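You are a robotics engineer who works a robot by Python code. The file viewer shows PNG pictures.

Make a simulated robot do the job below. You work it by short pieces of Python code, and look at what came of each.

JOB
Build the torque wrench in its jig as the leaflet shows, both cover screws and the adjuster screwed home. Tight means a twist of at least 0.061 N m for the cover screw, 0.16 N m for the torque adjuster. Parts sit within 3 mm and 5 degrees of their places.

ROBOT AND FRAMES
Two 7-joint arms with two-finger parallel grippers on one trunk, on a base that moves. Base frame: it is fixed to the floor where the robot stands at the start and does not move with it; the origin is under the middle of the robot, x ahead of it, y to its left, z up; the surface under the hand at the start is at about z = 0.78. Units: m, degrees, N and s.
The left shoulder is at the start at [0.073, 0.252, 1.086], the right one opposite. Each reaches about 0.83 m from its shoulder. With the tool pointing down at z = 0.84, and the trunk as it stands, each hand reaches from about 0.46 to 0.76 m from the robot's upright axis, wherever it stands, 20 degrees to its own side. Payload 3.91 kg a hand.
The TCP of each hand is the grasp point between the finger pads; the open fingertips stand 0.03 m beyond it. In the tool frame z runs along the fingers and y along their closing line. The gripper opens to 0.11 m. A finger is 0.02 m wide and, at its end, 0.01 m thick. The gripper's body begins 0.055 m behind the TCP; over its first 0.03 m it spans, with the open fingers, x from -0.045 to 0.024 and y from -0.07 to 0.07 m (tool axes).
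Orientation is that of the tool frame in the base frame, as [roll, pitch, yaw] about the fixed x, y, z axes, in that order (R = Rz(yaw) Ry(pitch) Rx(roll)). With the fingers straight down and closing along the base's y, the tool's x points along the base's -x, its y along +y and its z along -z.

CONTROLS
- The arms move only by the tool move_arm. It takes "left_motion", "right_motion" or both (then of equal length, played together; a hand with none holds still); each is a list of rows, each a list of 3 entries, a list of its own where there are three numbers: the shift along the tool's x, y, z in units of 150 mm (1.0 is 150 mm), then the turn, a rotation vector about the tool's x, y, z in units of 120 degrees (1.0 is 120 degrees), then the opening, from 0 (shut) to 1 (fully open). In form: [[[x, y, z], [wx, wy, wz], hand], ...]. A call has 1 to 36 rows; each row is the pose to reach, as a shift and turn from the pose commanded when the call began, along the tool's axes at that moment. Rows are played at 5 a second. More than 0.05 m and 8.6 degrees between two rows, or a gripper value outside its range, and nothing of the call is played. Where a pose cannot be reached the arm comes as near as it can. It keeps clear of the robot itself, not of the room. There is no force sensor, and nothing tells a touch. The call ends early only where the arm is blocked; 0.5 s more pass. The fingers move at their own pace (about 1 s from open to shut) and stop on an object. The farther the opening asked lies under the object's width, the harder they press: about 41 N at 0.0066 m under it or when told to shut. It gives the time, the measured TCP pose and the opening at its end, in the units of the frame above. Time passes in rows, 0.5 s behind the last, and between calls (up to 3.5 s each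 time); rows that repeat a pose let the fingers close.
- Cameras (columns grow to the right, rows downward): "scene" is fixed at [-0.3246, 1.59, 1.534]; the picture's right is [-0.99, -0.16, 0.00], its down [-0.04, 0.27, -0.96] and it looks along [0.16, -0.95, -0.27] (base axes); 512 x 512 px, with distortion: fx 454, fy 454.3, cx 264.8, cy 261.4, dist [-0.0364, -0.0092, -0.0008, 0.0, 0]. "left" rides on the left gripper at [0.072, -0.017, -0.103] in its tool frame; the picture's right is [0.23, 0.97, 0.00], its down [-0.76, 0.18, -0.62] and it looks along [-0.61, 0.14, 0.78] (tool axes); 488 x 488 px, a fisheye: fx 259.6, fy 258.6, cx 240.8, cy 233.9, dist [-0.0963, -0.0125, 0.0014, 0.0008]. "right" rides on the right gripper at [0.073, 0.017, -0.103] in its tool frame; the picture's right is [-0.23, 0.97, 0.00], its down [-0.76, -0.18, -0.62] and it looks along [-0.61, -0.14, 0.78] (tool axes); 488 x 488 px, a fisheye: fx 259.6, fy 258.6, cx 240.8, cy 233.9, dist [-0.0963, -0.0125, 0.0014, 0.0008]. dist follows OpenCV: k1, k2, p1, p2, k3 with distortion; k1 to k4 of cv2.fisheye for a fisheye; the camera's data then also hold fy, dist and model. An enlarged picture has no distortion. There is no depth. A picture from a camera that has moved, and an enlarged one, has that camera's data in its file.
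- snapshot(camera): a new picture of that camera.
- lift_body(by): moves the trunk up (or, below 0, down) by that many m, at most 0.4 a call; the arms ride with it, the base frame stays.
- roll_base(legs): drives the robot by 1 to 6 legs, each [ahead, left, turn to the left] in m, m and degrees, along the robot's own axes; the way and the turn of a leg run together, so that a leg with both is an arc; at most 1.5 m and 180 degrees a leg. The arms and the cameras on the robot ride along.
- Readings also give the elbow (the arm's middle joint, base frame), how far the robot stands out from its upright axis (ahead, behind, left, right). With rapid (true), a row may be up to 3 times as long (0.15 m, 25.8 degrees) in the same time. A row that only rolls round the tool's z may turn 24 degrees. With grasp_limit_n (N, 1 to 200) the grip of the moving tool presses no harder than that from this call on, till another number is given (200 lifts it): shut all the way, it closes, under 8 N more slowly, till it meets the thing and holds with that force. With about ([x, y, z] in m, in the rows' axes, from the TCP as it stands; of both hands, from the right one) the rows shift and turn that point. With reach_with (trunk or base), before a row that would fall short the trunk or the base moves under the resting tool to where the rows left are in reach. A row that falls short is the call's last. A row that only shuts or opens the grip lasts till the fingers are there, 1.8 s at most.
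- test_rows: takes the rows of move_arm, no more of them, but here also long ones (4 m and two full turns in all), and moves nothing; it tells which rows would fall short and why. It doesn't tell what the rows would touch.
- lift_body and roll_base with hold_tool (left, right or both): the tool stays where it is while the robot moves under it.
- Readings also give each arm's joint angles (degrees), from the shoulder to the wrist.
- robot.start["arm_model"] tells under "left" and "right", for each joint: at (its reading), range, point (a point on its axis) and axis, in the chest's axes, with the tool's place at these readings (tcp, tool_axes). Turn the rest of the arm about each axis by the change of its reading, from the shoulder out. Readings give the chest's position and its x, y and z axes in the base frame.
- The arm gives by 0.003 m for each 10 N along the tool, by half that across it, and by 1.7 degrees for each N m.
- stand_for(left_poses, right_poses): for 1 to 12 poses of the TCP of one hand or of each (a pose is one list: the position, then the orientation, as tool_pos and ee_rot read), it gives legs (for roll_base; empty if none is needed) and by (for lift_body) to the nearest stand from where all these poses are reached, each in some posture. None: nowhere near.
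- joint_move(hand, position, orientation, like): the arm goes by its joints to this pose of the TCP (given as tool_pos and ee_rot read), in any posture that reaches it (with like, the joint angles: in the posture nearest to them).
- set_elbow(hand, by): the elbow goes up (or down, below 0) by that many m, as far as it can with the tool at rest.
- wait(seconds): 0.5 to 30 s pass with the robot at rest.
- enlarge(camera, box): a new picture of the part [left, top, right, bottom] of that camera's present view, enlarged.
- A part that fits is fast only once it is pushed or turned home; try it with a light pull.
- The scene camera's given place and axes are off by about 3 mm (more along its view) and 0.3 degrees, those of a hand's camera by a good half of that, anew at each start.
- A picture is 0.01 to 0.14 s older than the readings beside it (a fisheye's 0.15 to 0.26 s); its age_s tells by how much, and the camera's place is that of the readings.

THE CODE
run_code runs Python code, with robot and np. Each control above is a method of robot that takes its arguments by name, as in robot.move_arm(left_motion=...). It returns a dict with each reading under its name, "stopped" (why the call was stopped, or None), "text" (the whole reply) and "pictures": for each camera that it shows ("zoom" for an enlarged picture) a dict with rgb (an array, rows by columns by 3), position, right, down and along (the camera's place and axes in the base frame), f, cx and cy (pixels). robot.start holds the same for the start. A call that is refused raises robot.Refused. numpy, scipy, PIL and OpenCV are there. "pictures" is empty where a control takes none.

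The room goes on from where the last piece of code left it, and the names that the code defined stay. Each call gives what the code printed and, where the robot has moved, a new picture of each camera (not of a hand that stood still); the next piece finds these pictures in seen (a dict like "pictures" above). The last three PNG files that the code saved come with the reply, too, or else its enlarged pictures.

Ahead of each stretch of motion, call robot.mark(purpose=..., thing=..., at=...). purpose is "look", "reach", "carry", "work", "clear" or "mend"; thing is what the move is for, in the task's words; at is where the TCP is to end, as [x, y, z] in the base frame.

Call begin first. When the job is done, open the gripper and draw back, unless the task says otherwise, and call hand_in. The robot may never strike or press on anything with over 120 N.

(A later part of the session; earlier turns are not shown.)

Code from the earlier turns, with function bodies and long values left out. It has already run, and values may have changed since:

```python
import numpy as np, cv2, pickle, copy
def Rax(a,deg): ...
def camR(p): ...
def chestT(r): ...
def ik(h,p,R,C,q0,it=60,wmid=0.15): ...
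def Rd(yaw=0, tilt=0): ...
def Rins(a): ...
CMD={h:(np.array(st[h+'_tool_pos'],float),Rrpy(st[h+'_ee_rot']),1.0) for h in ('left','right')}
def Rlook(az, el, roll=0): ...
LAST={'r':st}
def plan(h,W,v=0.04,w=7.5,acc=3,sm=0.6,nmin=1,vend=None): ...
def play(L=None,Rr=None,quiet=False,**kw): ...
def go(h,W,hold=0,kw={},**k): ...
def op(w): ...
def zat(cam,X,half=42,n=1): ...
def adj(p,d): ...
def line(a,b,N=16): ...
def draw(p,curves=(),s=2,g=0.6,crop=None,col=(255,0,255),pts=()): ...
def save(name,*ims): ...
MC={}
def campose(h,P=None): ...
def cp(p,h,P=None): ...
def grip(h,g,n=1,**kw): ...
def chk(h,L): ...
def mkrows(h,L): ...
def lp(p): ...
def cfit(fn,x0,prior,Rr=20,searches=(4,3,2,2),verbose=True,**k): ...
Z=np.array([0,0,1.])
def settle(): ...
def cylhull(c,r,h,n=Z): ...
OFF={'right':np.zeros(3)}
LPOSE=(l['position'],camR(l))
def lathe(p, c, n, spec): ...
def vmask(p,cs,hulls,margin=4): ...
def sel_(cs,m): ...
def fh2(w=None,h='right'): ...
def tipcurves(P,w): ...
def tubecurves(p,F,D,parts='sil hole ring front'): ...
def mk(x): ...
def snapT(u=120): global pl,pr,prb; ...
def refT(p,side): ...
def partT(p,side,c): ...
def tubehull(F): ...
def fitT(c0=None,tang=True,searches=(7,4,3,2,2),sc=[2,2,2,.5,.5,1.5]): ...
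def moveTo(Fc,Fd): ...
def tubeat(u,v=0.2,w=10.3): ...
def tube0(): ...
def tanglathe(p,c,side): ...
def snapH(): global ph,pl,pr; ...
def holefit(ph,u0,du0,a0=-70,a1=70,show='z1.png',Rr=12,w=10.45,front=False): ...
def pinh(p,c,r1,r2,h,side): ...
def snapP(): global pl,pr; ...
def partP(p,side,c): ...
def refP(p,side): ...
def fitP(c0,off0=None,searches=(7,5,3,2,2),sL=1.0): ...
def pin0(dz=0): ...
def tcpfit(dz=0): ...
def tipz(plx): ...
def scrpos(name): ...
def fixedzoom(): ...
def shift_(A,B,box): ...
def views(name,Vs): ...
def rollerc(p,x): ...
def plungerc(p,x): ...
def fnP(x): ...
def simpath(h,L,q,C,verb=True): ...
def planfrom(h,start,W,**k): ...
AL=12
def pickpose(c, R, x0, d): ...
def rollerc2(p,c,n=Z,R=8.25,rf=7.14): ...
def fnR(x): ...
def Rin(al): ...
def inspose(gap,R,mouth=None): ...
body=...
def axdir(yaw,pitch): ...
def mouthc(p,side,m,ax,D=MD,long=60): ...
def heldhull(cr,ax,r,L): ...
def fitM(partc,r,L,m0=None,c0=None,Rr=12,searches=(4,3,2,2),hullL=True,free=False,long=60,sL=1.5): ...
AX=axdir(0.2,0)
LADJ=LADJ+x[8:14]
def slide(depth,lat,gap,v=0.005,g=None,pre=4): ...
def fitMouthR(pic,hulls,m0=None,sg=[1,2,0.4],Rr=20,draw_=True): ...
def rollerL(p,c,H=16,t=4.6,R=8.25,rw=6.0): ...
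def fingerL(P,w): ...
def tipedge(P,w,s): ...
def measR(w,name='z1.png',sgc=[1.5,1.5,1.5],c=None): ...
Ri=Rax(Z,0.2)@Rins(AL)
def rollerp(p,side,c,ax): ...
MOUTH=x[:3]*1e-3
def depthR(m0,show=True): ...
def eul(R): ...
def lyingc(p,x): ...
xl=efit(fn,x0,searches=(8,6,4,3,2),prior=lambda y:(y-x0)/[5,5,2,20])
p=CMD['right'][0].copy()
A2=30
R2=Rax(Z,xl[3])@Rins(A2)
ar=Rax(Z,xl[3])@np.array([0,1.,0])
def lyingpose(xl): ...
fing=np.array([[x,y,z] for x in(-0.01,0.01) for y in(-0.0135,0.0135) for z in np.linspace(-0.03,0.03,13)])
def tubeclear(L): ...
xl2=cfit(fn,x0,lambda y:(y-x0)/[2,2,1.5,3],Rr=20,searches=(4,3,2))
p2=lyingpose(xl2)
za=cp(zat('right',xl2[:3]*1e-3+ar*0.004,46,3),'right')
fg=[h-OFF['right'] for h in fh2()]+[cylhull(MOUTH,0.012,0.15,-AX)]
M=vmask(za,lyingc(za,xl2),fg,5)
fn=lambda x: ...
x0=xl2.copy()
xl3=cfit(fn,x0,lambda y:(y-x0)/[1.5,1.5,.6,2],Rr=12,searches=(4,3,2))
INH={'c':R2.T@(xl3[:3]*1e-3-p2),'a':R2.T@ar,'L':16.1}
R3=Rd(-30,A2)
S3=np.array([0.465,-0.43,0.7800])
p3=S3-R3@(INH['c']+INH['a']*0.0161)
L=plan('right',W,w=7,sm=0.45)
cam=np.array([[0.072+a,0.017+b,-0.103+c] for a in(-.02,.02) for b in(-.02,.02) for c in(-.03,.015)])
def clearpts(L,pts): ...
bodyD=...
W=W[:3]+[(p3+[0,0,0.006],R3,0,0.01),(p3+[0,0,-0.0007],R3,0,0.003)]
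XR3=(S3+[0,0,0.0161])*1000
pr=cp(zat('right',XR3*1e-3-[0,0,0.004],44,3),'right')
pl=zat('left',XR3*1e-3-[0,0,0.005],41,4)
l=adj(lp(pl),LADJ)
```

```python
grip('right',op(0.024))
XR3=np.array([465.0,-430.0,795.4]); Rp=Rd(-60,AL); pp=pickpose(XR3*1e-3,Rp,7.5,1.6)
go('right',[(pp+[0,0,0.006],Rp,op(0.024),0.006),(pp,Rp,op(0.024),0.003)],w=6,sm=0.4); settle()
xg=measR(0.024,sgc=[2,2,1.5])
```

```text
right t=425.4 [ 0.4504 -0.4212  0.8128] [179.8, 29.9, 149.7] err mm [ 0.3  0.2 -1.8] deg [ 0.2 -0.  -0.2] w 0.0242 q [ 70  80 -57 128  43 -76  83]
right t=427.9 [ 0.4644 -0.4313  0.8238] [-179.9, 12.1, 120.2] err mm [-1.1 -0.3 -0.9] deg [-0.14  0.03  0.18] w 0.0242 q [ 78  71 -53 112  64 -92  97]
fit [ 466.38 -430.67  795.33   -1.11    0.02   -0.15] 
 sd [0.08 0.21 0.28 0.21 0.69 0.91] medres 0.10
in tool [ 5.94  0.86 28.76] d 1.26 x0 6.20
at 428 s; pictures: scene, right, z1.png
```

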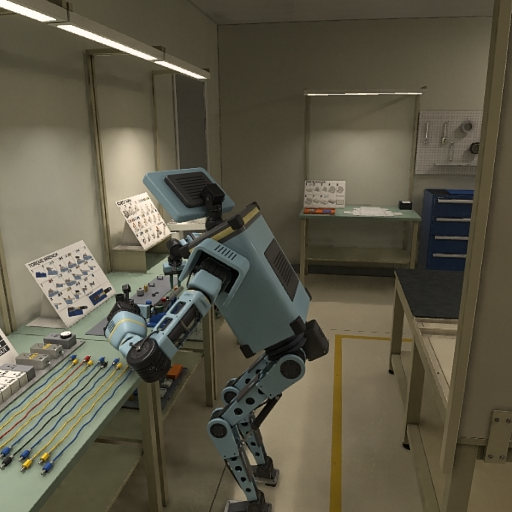

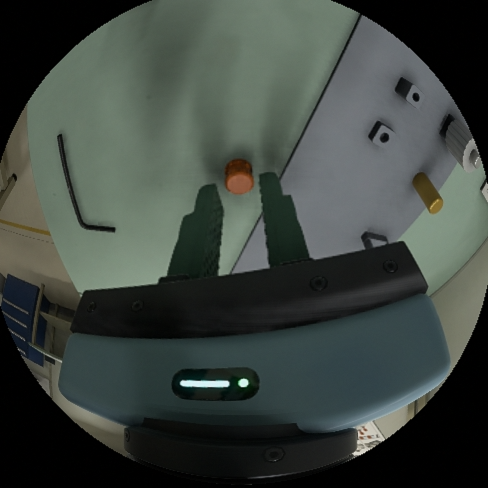

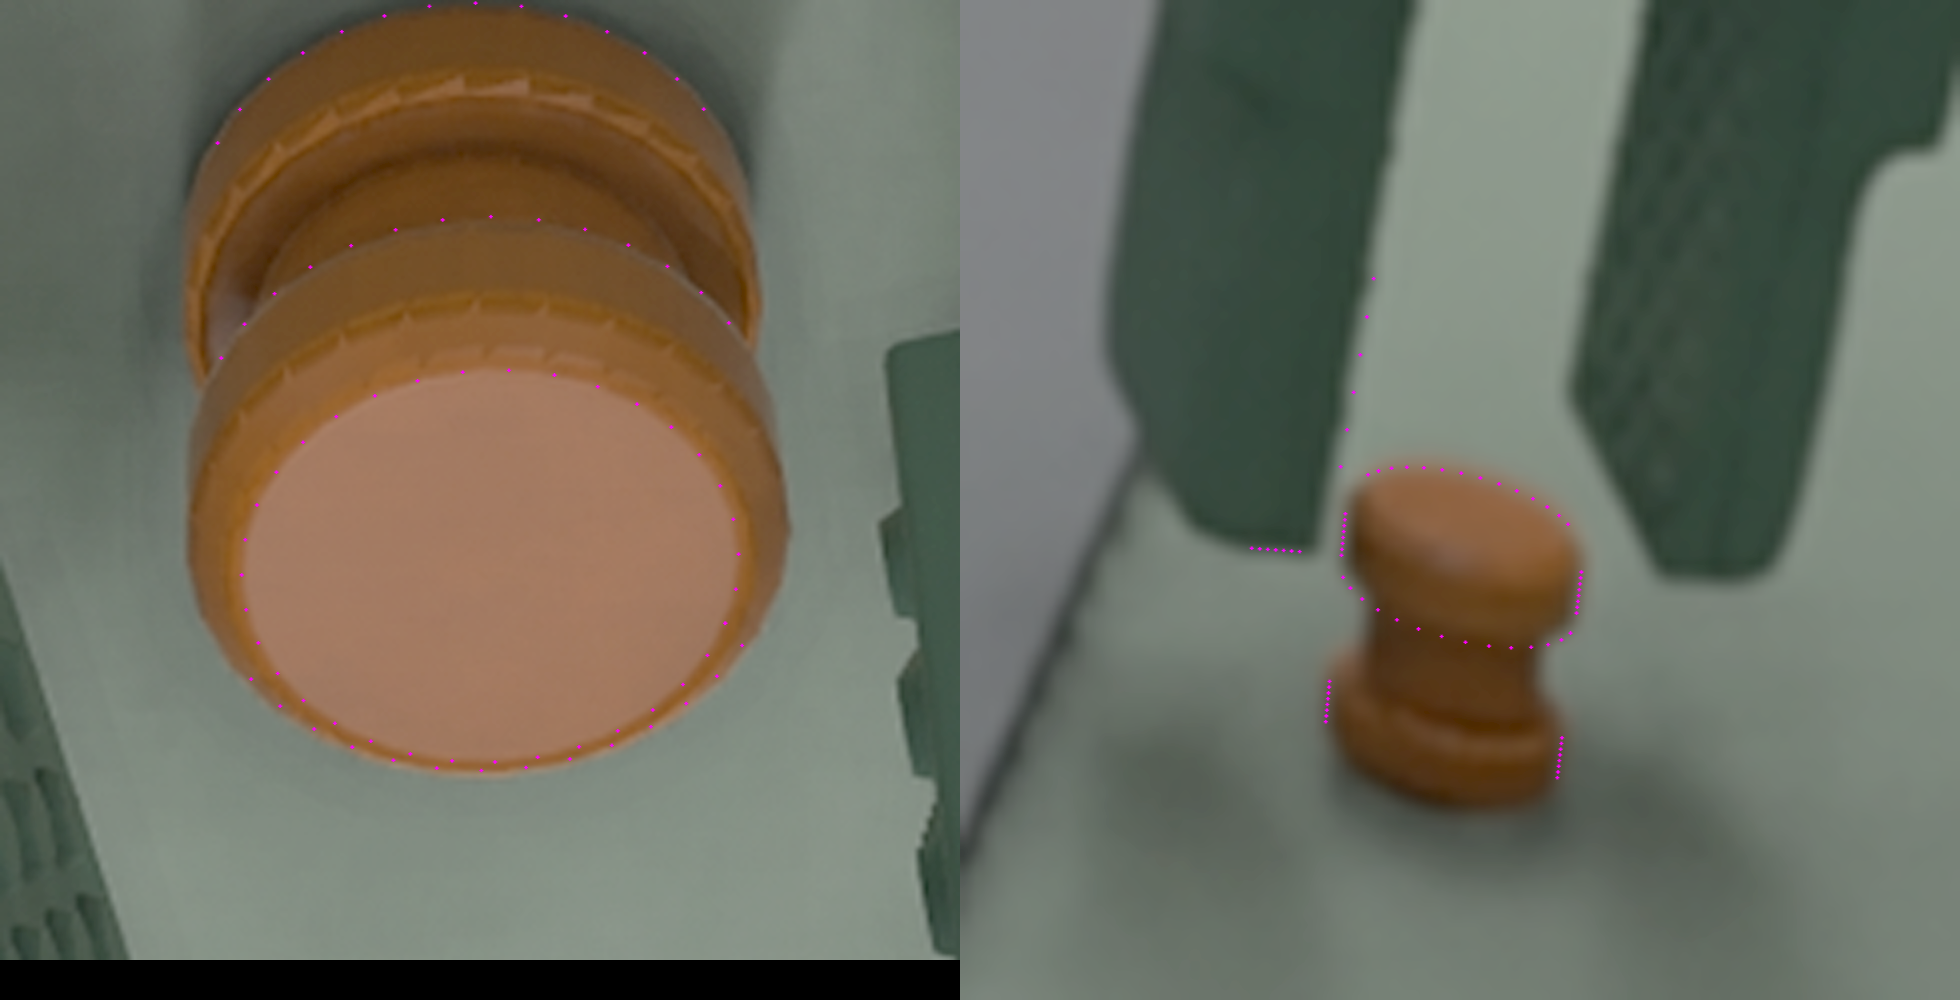

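```python
p=CMD['right'][0]
go('right',[(p+[0,0,-0.0015]+Rp[:,1]*0.0004-Rp[:,0]*0.0009,Rp,op(0.023),0.003)])
grip('right',0,grasp_limit_n=12); settle()
xg=measR(LAST['r']['right_gripper_width']+0.0005,c=xg[:3]-Rp[:,1]*0.5)
pp=CMD['right'][0].copy()
INH={'c':Rp.T@(xg[:3]*1e-3-pp),'a':Rp.T@np.array([0,0,-1.]),'L':16.1}
RL=Rd(-90,0); DY=0.225
pLf=np.array([0.3705,-0.3245,0.870])
for dy in (0.18,0.2,0.225,0.25):
    W=[(np.array([0.38,0.06,0.94]),Rax([0,1,0],0)@Rd(-90,0),op(0.03)),(pLf+[0,dy+0.06,0.05],RL,op(0.03)),(pLf+[0,dy,0.03],RL,op(0.03)),(pLf+[0,dy-0.005,0],RL,op(0.03))]
    LL=plan('left',W,w=8); print(dy,len(LL),chk('left',LL)); simpath('left',LL,np.array(LAST['r']['left_joint angles']),chestT(LAST['r']))
```

```text
right t=429.4 [ 0.4649 -0.4308  0.8228] [-179.9, 12.1, 120.2] err mm [-1.4  0.7 -0.6] deg [-0.14  0.03  0.18] w 0.0231 q [ 78  71 -53 112  64 -92  96]
right t=430.4 [ 0.4649 -0.4309  0.8228] [-179.9, 12.1, 120.2] err mm [-1.4  0.6 -0.6] deg [-0.14  0.03  0.18] w 0.0162 q [ 78  71 -53 112  64 -92  96]
fit [ 465.97 -430.94  795.58   -1.19   -0.13   -0.11] 
 sd [0.09 0.23 0.31 0.24 0.7  0.91] medres 0.10
in tool [ 6.45 -0.02 27.06] d 3.01 x0 7.07
0.18 32 every row is in reach
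  q [122. -12. -96.  88.  92. -83.  10.] minmargin 11 maxerr 0.0000 elbow [0.392 0.157 1.094] wrist [ 0.37 -0.15  1.06] sum|dq| [ 81.  67.  63.  67.  32.  58. 118.]
0.2 32 every row is in reach
  q [123.  -8. -97.  93.  92. -83.  11.] minmargin 15 maxerr 0.0000 elbow [0.397 0.176 1.097] wrist [ 0.37 -0.13  1.06] sum|dq| [ 81.  63.  63.  62.  32.  59. 118.]
0.225 31 every row is in reach
  q [124.  -4. -97.  98.  92. -82.  11.] minmargin 19 maxerr 0.0000 elbow [0.402 0.2   1.1  ] wrist [ 0.37  -0.105  1.06 ] sum|dq| [ 80.  59.  64.  57.  32.  59. 117.]
0.25 30 every row is in reach
  q [124.   0. -98. 103.  92. -82.  12.] minmargin 19 maxerr 0.0000 elbow [0.404 0.224 1.103] wrist [ 0.37 -0.08  1.06] sum|dq| [ 79.  55.  64.  53.  33.  60. 118.]
at 431 s; pictures: scene, right, z1.png
```

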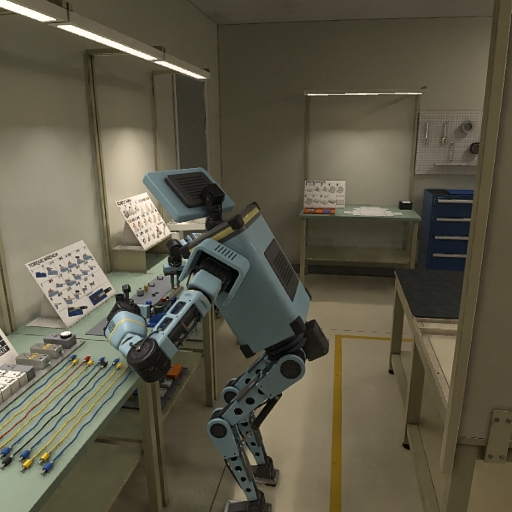

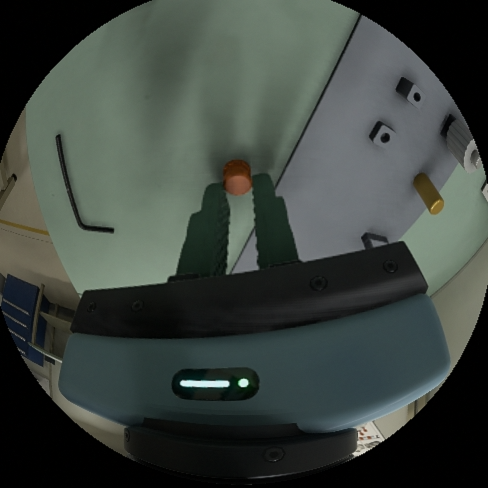

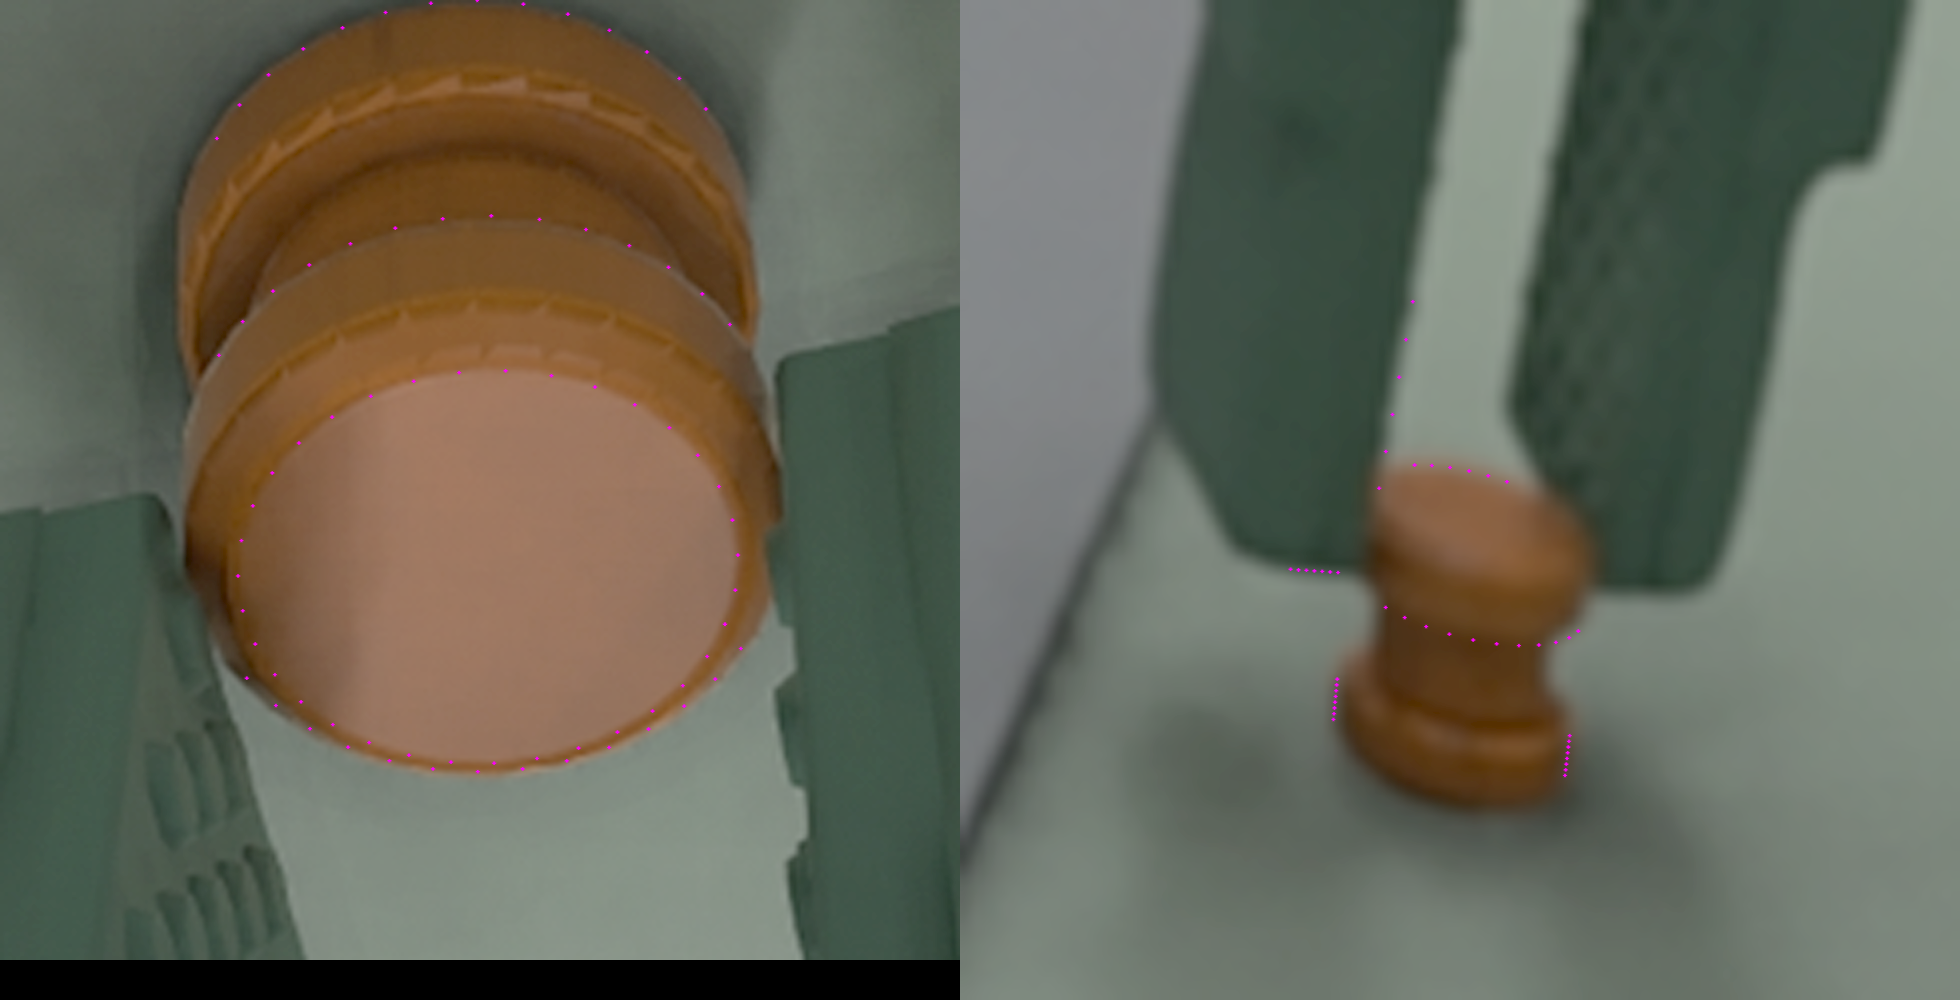

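```python
DY=0.2; pL1=np.array([0.3705,-0.225+DY,0.925])
WL=[(np.array([0.385,0.08,0.935]),Rax(Z,-70)@Rlook(-90,15)@Rax([0,1,0],0) if False else Rd(10,25),op(0.05)),(pL1,RL,op(0.03))]
for nm,WL in (('slerp',[(np.array([0.38,0.06,0.94]),RL,op(0.03)),(pL1,RL,op(0.03))]),('direct',[(pL1+[0,0,0.0],RL,op(0.03))])):
    LL=plan('left',WL,w=8)
    camL=cam*[1,-1,1]; allp=np.r_[bodyD,camL,[[x,y,0.03] for x in(-.01,.01) for y in(-.065,.065)]]
    print(nm,len(LL),chk('left',LL),[(np.round((p+allp@R.T)[:,2].min(),3)) for p,R,g in LL[::3]],[np.round(R[:,2],1).tolist() for p,R,g in LL[::6]])
MOUTH=np.array([0.3907,-0.3095,0.8392]); pi=inspose(30,Ri)
W=[(pp+[0,0,0.03],Rp,0,0.012),(pi+[0.004,-0.004,0.012],Ri,0),(pi,Ri,0,0.012)]
L=plan('right',W,w=7); print(len(L),chk('right',L),min((p+body@R.T)[:,2].min() for p,R,g in L))
q=simpath('right',L,np.array(LAST['r']['right_joint angles']),chestT(LAST['r']))
for dy in np.linspace(0.02,0.2,10):
    Cc=chestT(LAST['r']); Cc[1,3]-=dy; q,e,m,el=ik('right',pi,Ri,Cc,q,it=20)
print(q.round(0),e,m,el)
```

```text
slerp 28 every row is in reach [np.float64(0.87), np.float64(0.863), np.float64(0.863), np.float64(0.857), np.float64(0.857), np.float64(0.863), np.float64(0.876), np.float64(0.894), np.float64(0.905), np.float64(0.895)] [[-0.0, -1.0, -0.3], [-0.4, -0.8, -0.4], [-0.6, -0.5, -0.6], [-0.4, -0.1, -0.9], [-0.0, -0.0, -1.0]]
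direct 26 every row is in reach [np.float64(0.87), np.float64(0.862), np.float64(0.859), np.float64(0.852), np.float64(0.849), np.float64(0.853), np.float64(0.864), np.float64(0.879), np.float64(0.894)] [[-0.0, -1.0, -0.3], [-0.4, -0.8, -0.4], [-0.6, -0.5, -0.6], [-0.4, -0.1, -0.9], [-0.0, -0.0, -1.0]]
21 every row is in reach 0.8059367090277945
  q [ 26.  64.  -4.  89. 142. -87.  82.] minmargin 5 maxerr 0.0000 elbow [ 0.089 -0.549  0.936] wrist [ 0.392 -0.569  0.878] sum|dq| [ 80.  31.  73.  23. 110.  28.  44.]
[ 31.  40.  -8. 114. 113. -73. 108.] 6.919628108347377e-16 30.105364592948817 [ 0.1012 -0.6615  0.8294]
at 431 s; pictures: scene
```

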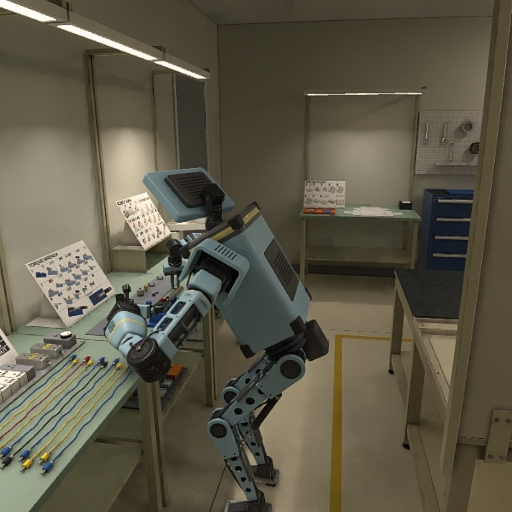

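```python
LL=plan('left',[(np.array([0.38,0.06,0.945]),RL,op(0.03)),(pL1,RL,op(0.03))],w=8)
pi=inspose(28,Ri)+[0,0,0.02]
L=plan('right',[(pp+[0,0,0.03],Rp,0,0.012),(pi,Ri,0)],w=7,nmin=len(LL)-2); print(len(L),len(LL),min((p+body@R.T)[:,2].min() for p,R,g in L))
robot.mark(purpose='mend',thing='orange roller',at=inspose(-12.5,Ri).tolist())
r=play(LL,L)
assert not r['stopped']
r0=r
r=robot.roll_base(legs=[[0,-DY,0]],hold_tool='right'); print(r['text']); LAST['r']=r
```

```text
26 28 0.8259367090277945
left t=437.1 [ 0.3704 -0.0243  0.9229] [-179.8, -0.3, 90.1] err mm [-0.1  0.7 -2.1] deg [0.3 0.2 0.1] w 0.0303 q [116  10 -81 112  89 -99  13]
right t=437.1 [ 0.3908 -0.3803  0.8581] [179.5, -78.0, 90.6] err mm [-0.2  1.1 -0.4] deg [ 0.   -0.1  -0.09] w 0.0162 q [ 53  83 -49  93 164 -77  66]
clock: 441.6
left_tool_pos: [0.3693, -0.226, 0.9247]
left_ee_rot: [-179.8, -0.3, 90.1]
left_gripper_width: 0.0303
left_joint angles: [116.3, 9.6, -81.3, 112.3, 89.2, -99.2, 12.6]
left_elbow: [0.4065, 0.0758, 1.0645]
right_tool_pos: [0.3903, -0.3822, 0.8582]
right_ee_rot: [179.5, -78.0, 90.6]
right_gripper_width: 0.0162
right_joint angles: [57.7, 68.5, -51.7, 116.8, 145.5, -45.8, 87.0]
right_elbow: [0.1553, -0.7592, 0.9677]
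trunk travel left (down, up): [-0.351, 0.163]
robot x, y, heading: [0.0009, -0.2022, -0.0]
stands out: [0.465, 0.306, 0.342, 0.629]
chest position: [0.056, -0.2021, 1.097]
chest axes: [[0.8601, 0.0, -0.5101], [0.0, 1.0, -0.0001], [0.5101, 0.0001, 0.8601]]
at 442 s; pictures: scene, right, left
```

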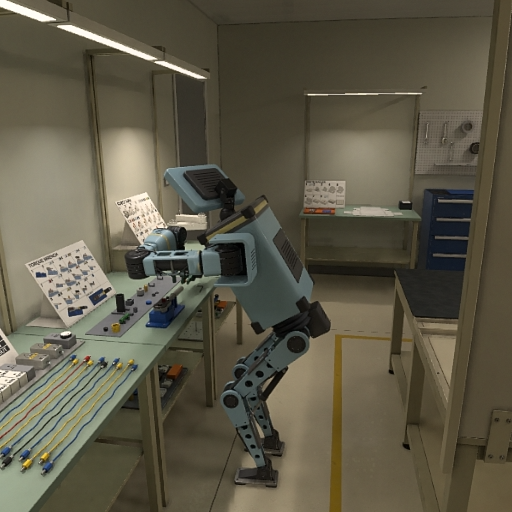

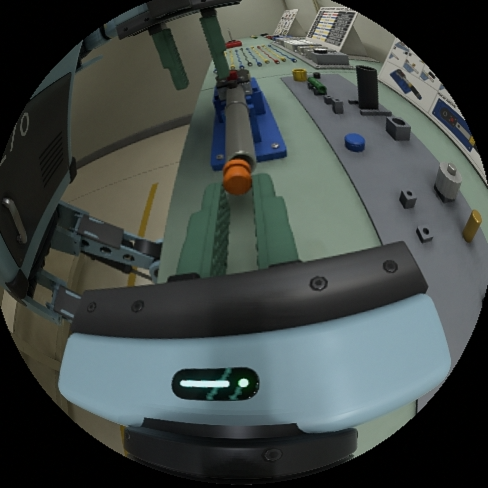

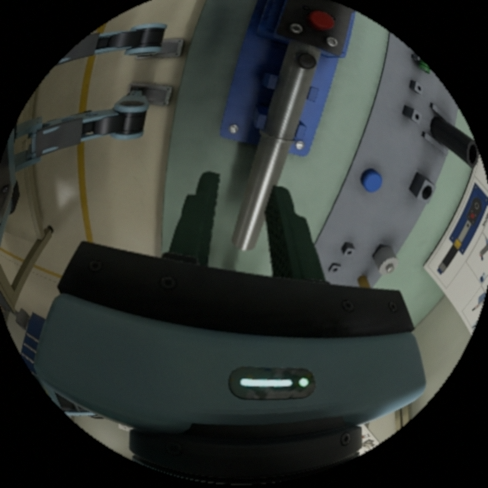

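```python
CMD['left']=(CMD['left'][0]+[0.0003,-0.2018,-0.0003],CMD['left'][1],CMD['left'][2])
print(MC.keys(),MC.get('left'))
pi=inspose(6,Ri); p=CMD['right'][0]
go('right',[(pi-AX*0.008+[0,0,0.001],Ri,0,0.012),(pi,Ri,0,0.006)],sm=0.4); settle(); print(LAST['r']['right_elbow'])
pr=zat('right',MOUTH-AX*0.009,48,3); pl=zat('left',MOUTH+AX*0.003,41,4)
LPOSE0=LPOSE; LADJ0=LADJ.copy()
LPOSE=campose('left') if 'left' in MC else (pl['position'],camR(pl)); LADJ=np.zeros(6)
l=lp(pl); a=cp(pr,'right'); cr=(CMD['right'][0]+Ri@INH['c'])*1000
save('z1.png',draw(a,mouthc(a,'right',MOUTH*1000,AX)+rollerp(a,'right',cr,AX),s=2),draw(l,mouthc(l,'left',MOUTH*1000,AX),s=2))
```

```text
dict_keys(['left', 'right']) [ 0.7921 -1.3626 -0.395   0.053   0.11    0.0233]
right t=443.2 [ 0.3905 -0.3614  0.8385] [179.5, -78.0, 90.6] err mm [-0.4 -2.  -0. ] deg [ 0.   -0.1  -0.09] w 0.0162 q [ 58  64 -54 116 142 -44  88]
[0.163, -0.7459, 0.9478]
at 444 s; pictures: scene, right, z1.png
```

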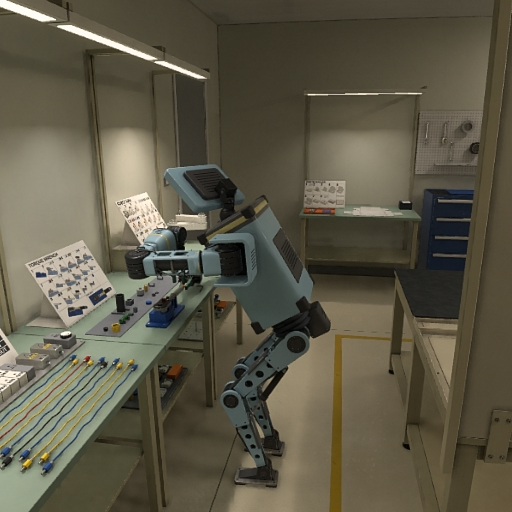

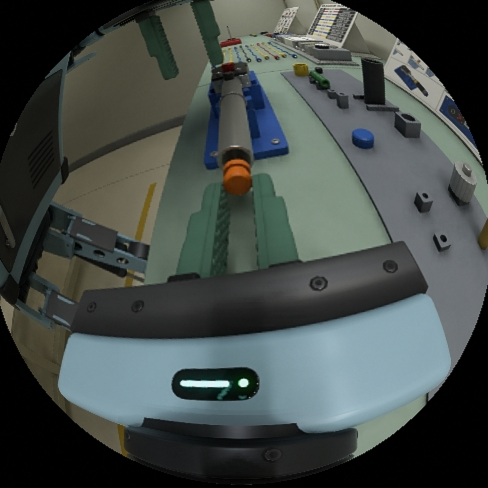

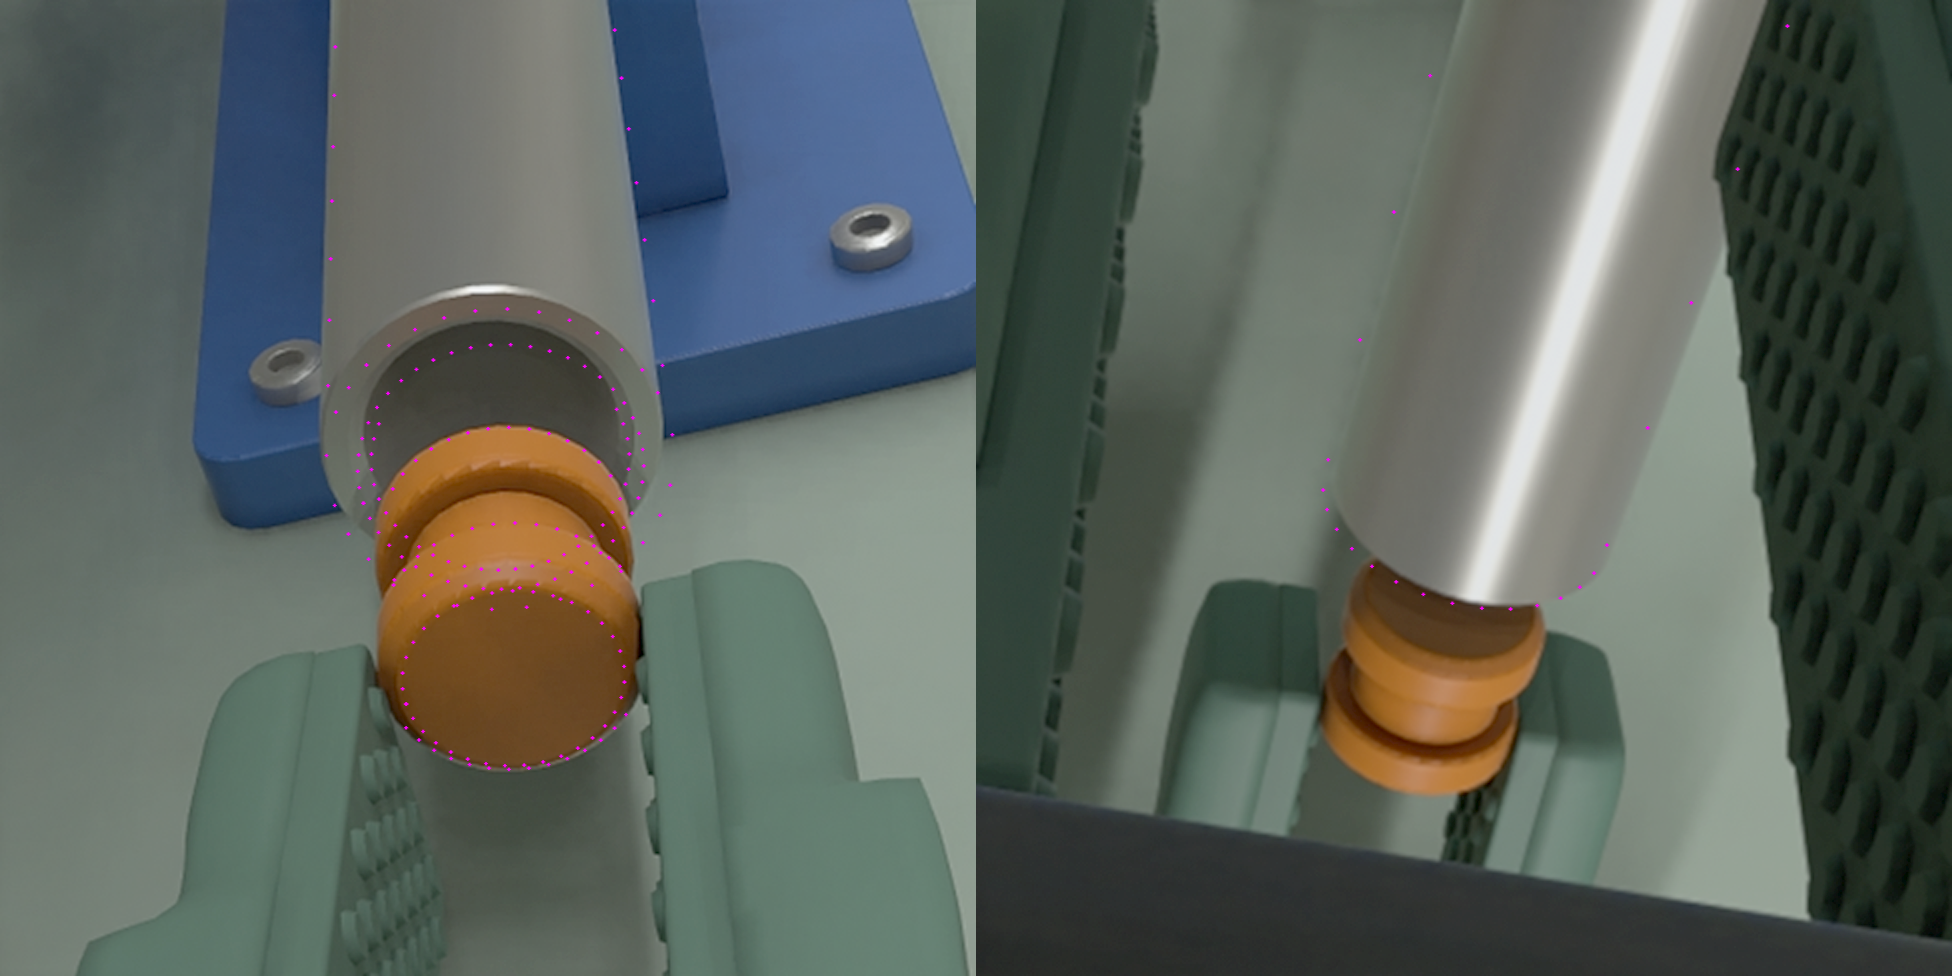

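```python
def rollerp(p,side,c,ax):
    if side=='right': return lathe(p,c,-ax,[('full',0,6.95,36),('far',1.0,8.15,60),('near',5.0,8.22,60),('near',15.1,8.22,60)])
    return lathe(p,c,-ax,[('near',1.3,8.22,70),('near',11.3,8.22,70)])
LADJ=np.zeros(6); LADJ[:3]=camR(lp(pl)).T@np.array([-0.5,2,0])
x,gap,lat=fitM(rollerp,8.25,16.1,m0=MOUTH*1000+[-0.5,2,0],Rr=10,long=40,sL=2.5)
```

```text
mouth [ 390.42 -308.09  840.1 ] yaw,pitch [ 0.24 -0.08] inhand [ 6.53 -0.07 27.19] adjL [-0.81  1.15 -1.44 -0.02 -0.   -0.01] [9.8  8.88]
gap 7.26 move sideways [-0.22  0.    0.86]
at 444 s; pictures: z1.png
```

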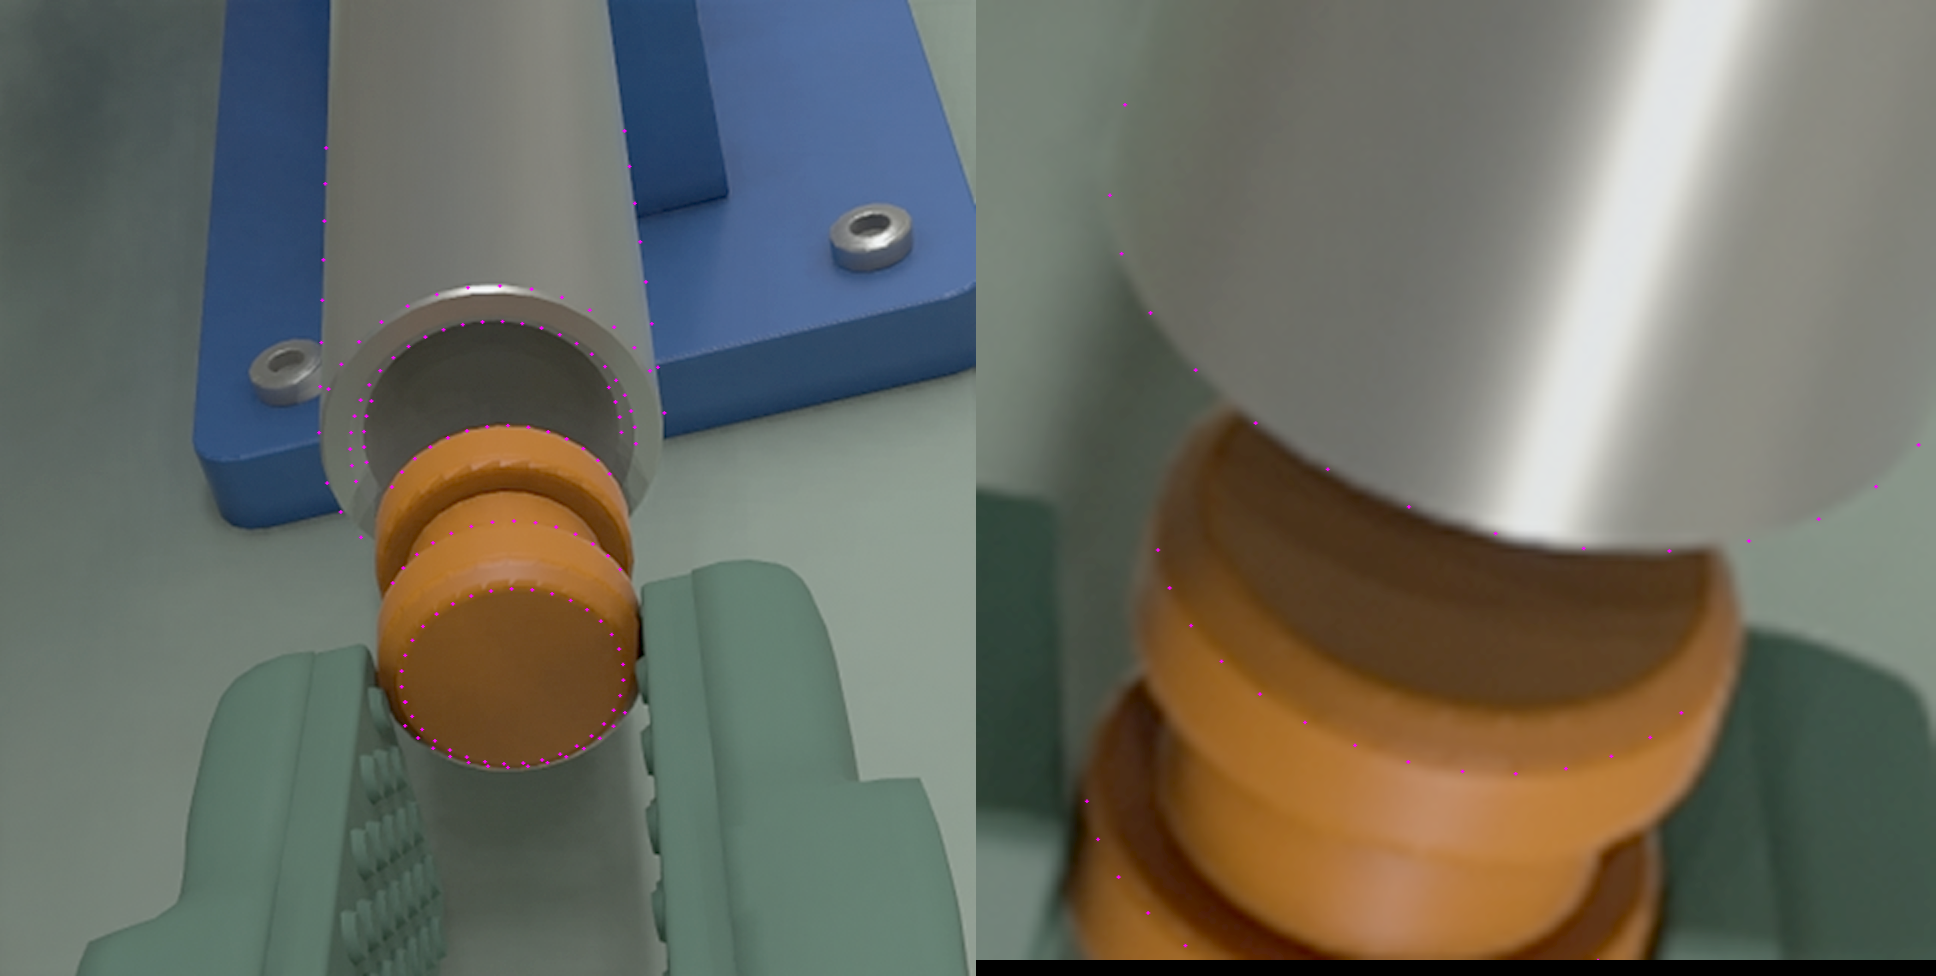

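```python
def rollerp(p,side,c,ax):
    if side=='right': return lathe(p,c,-ax,[('full',0,6.95,36),('far',1.0,8.15,60),('near',5.0,8.22,60),('near',15.1,8.22,60)])
    return lathe(p,c,-ax,[('near',1.2,8.2,75),('near',11.3,8.2,75),('near',14.65,8.2,70),('near',16.1,6.95,70),('near',5.4,6.25,60)])
m0=x[:3]+[0,1.9,-1.8]
LADJ=np.zeros(6); LADJ[:3]=camR(lp(pl)).T@(m0-MOUTH*1000+[0.7,0,0])
x,gap,lat=fitM(rollerp,8.25,16.1,m0=m0,Rr=10,long=40,sL=2.5)
```

```text
mouth [ 390.21 -306.05  838.94] yaw,pitch [0.27 0.32] inhand [ 6.69 -0.07 26.86] adjL [-1.61  0.56  0.59  0.   -0.   -0.01] [9.8  8.88]
gap 9.59 move sideways [-0.42  0.   -0.6 ]
at 444 s; pictures: z1.png
```

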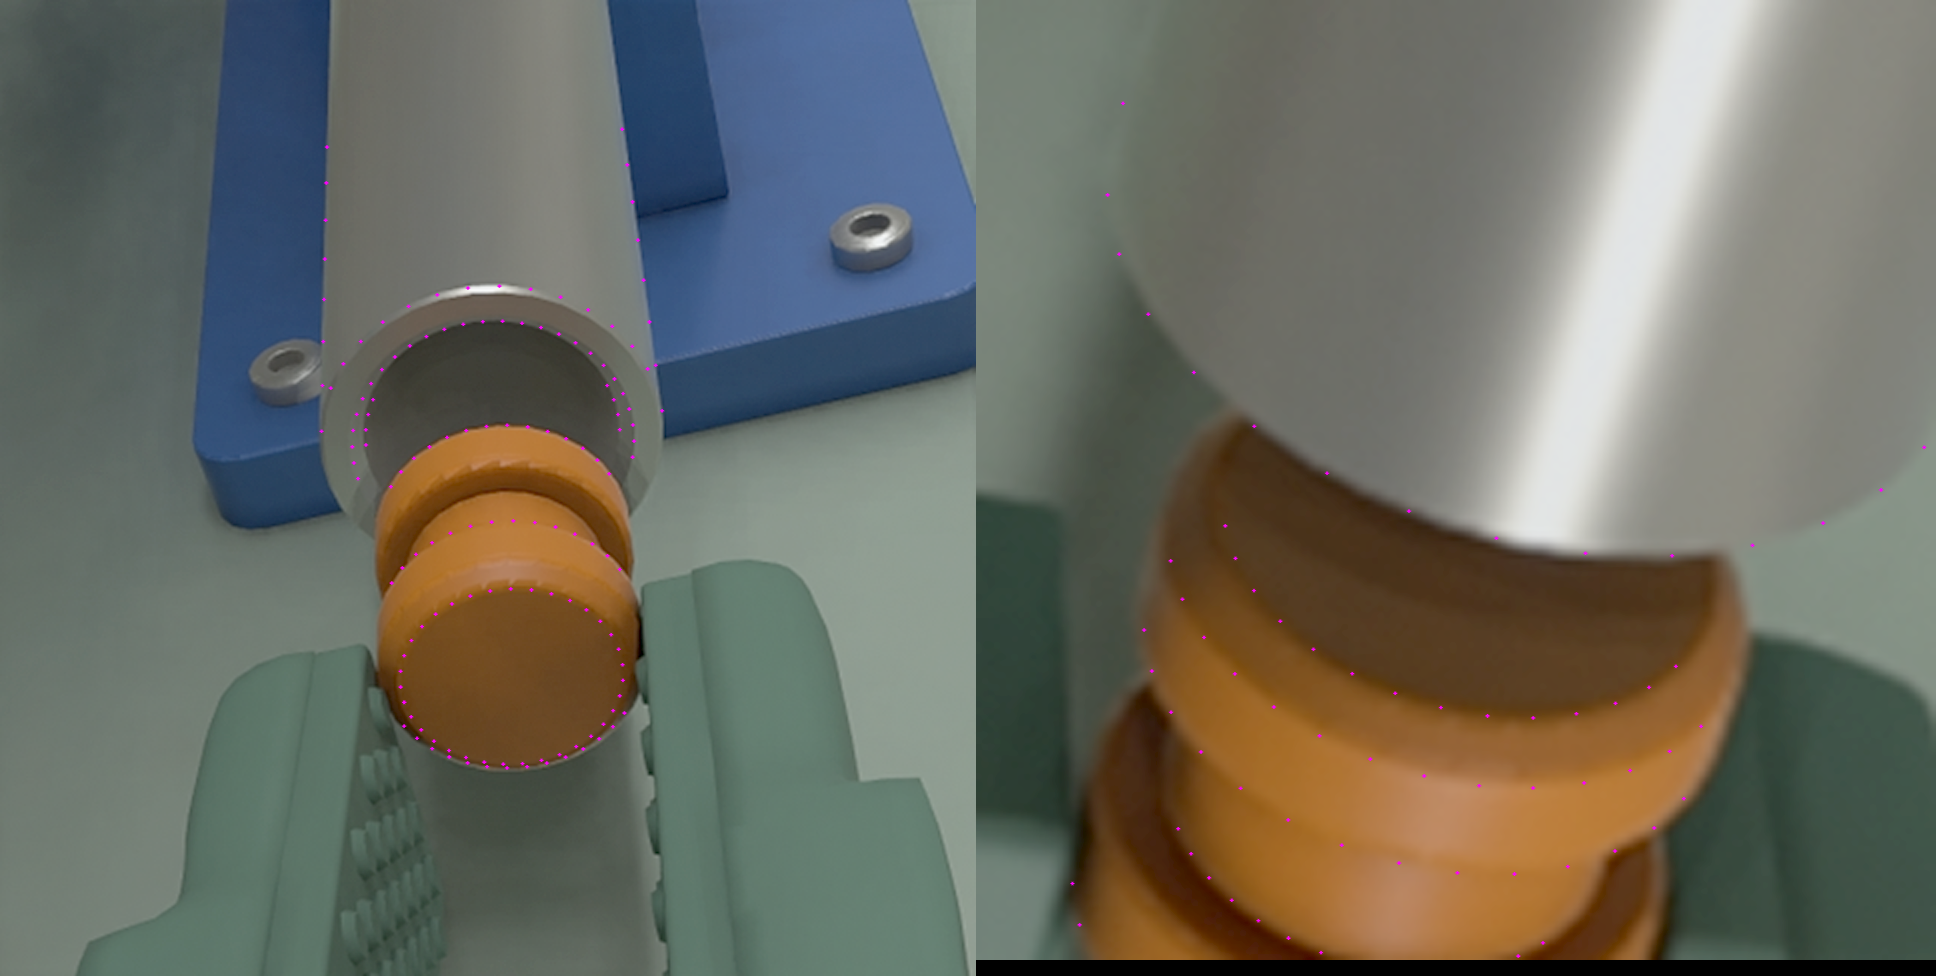

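```python
INH['c']=Ri.T@(x[5:8]*1e-3-CMD['right'][0]); MOUTH=x[:3]*1e-3
dL=(adj(adj(lp(pl),LADJ),x[8:14])['position']-LPOSE[0]); print('left offset',dL*1000)
p=CMD['right'][0]; l_=lat*1e-3
LR=plan('right',[(p+l_+AX*0.004,Ri,0,0.004),(p+l_+AX*(gap+13.2)*1e-3,Ri,0,0.004)],sm=0.3)
def leftpose(back,up): # back: finger's face this many mm behind the tube's face; up: tip this many mm over the axis
    return MOUTH-AX*(back+10)*1e-3+[-0.020,0,up*1e-3+0.03]-dL
pLh=leftpose(6.5,15)
LL=plan('left',[(pLh+[0,0.012,0.022],RL,op(0.03),0.025),(pLh,RL,op(0.03),0.008)],sm=0.4); print(len(LR),len(LL))
T=[(leftpose(6.5,1),RL,op(0.03)),(leftpose(-1,1),RL,op(0.03))]
n=max(len(LR),len(LL))+2; LRr=LR+[LR[-1]]*(n-len(LR)); LLl=[LL[0]]*(n-2-len(LL))+LL+T
print(robot.test_rows(left_motion=mkrows('left',LLl),right_motion=mkrows('right',LRr))['text'])
```

```text
left offset [-0.9665  2.1632 -1.0141]
9 10
every row is in reach
at 444 s; pictures: scene
```

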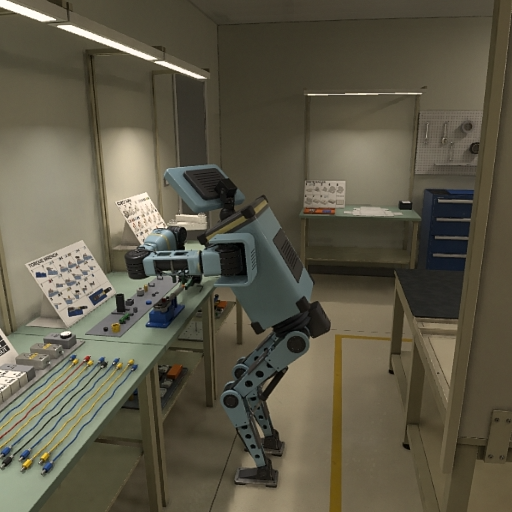

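```python
r=play(LL,LR); settle()
pr=zat('right',MOUTH-AX*0.012+[0,0,0.006],60,3); pl=zat('left',MOUTH-AX*0.005+[0,0,0.008],50,4)
a=cp(pr,'right'); l=cp(pl,'left',(CMD['left'][0]+dL,RL)); cr=(CMD['right'][0]+Ri@INH['c'])*1000
def lfinger(P,w=0.03):
    f=lambda x,y,z:P[0]+P[1]@[x,y,z]
    return [line(f(sx*.01,w/2+0.0005,0.03),f(sx*.01,w/2+0.0005,0.01)) for sx in(1,-1)]+[line(f(sx*.01,w/2+0.0005,0.03),f(sx*.01,w/2+0.01,0.03),6) for sx in(1,-1)]+[line(f(-.01,w/2+y,0.03),f(.01,w/2+y,0.03),10) for y in(0.0005,0.01)]
PL=(CMD['left'][0]+dL,RL)
save('z1.png',draw(a,mouthc(a,'right',MOUTH*1000,AX)+lfinger(PL),s=2),draw(l,mouthc(l,'left',MOUTH*1000,AX)+lfinger(PL)+tipcurves(CMD['right'],0.016),s=2))
```

```text
left t=445.9 [ 0.3693 -0.3246  0.8841] [-179.8, -0.3, 90.1] err mm [-1.9  0.1 -0.9] deg [0.3 0.2 0.1] w 0.0303 q [113  -7 -86  94  83 -96  11]
right t=445.9 [ 0.3896 -0.3397  0.8379] [179.3, -77.9, 90.7] err mm [-0.8 -3.1 -0. ] deg [-0.1  -0.15 -0.18] w 0.0162 q [ 59  62 -56 117 138 -40  91]
at 446 s; pictures: scene, right, left, z1.png
```

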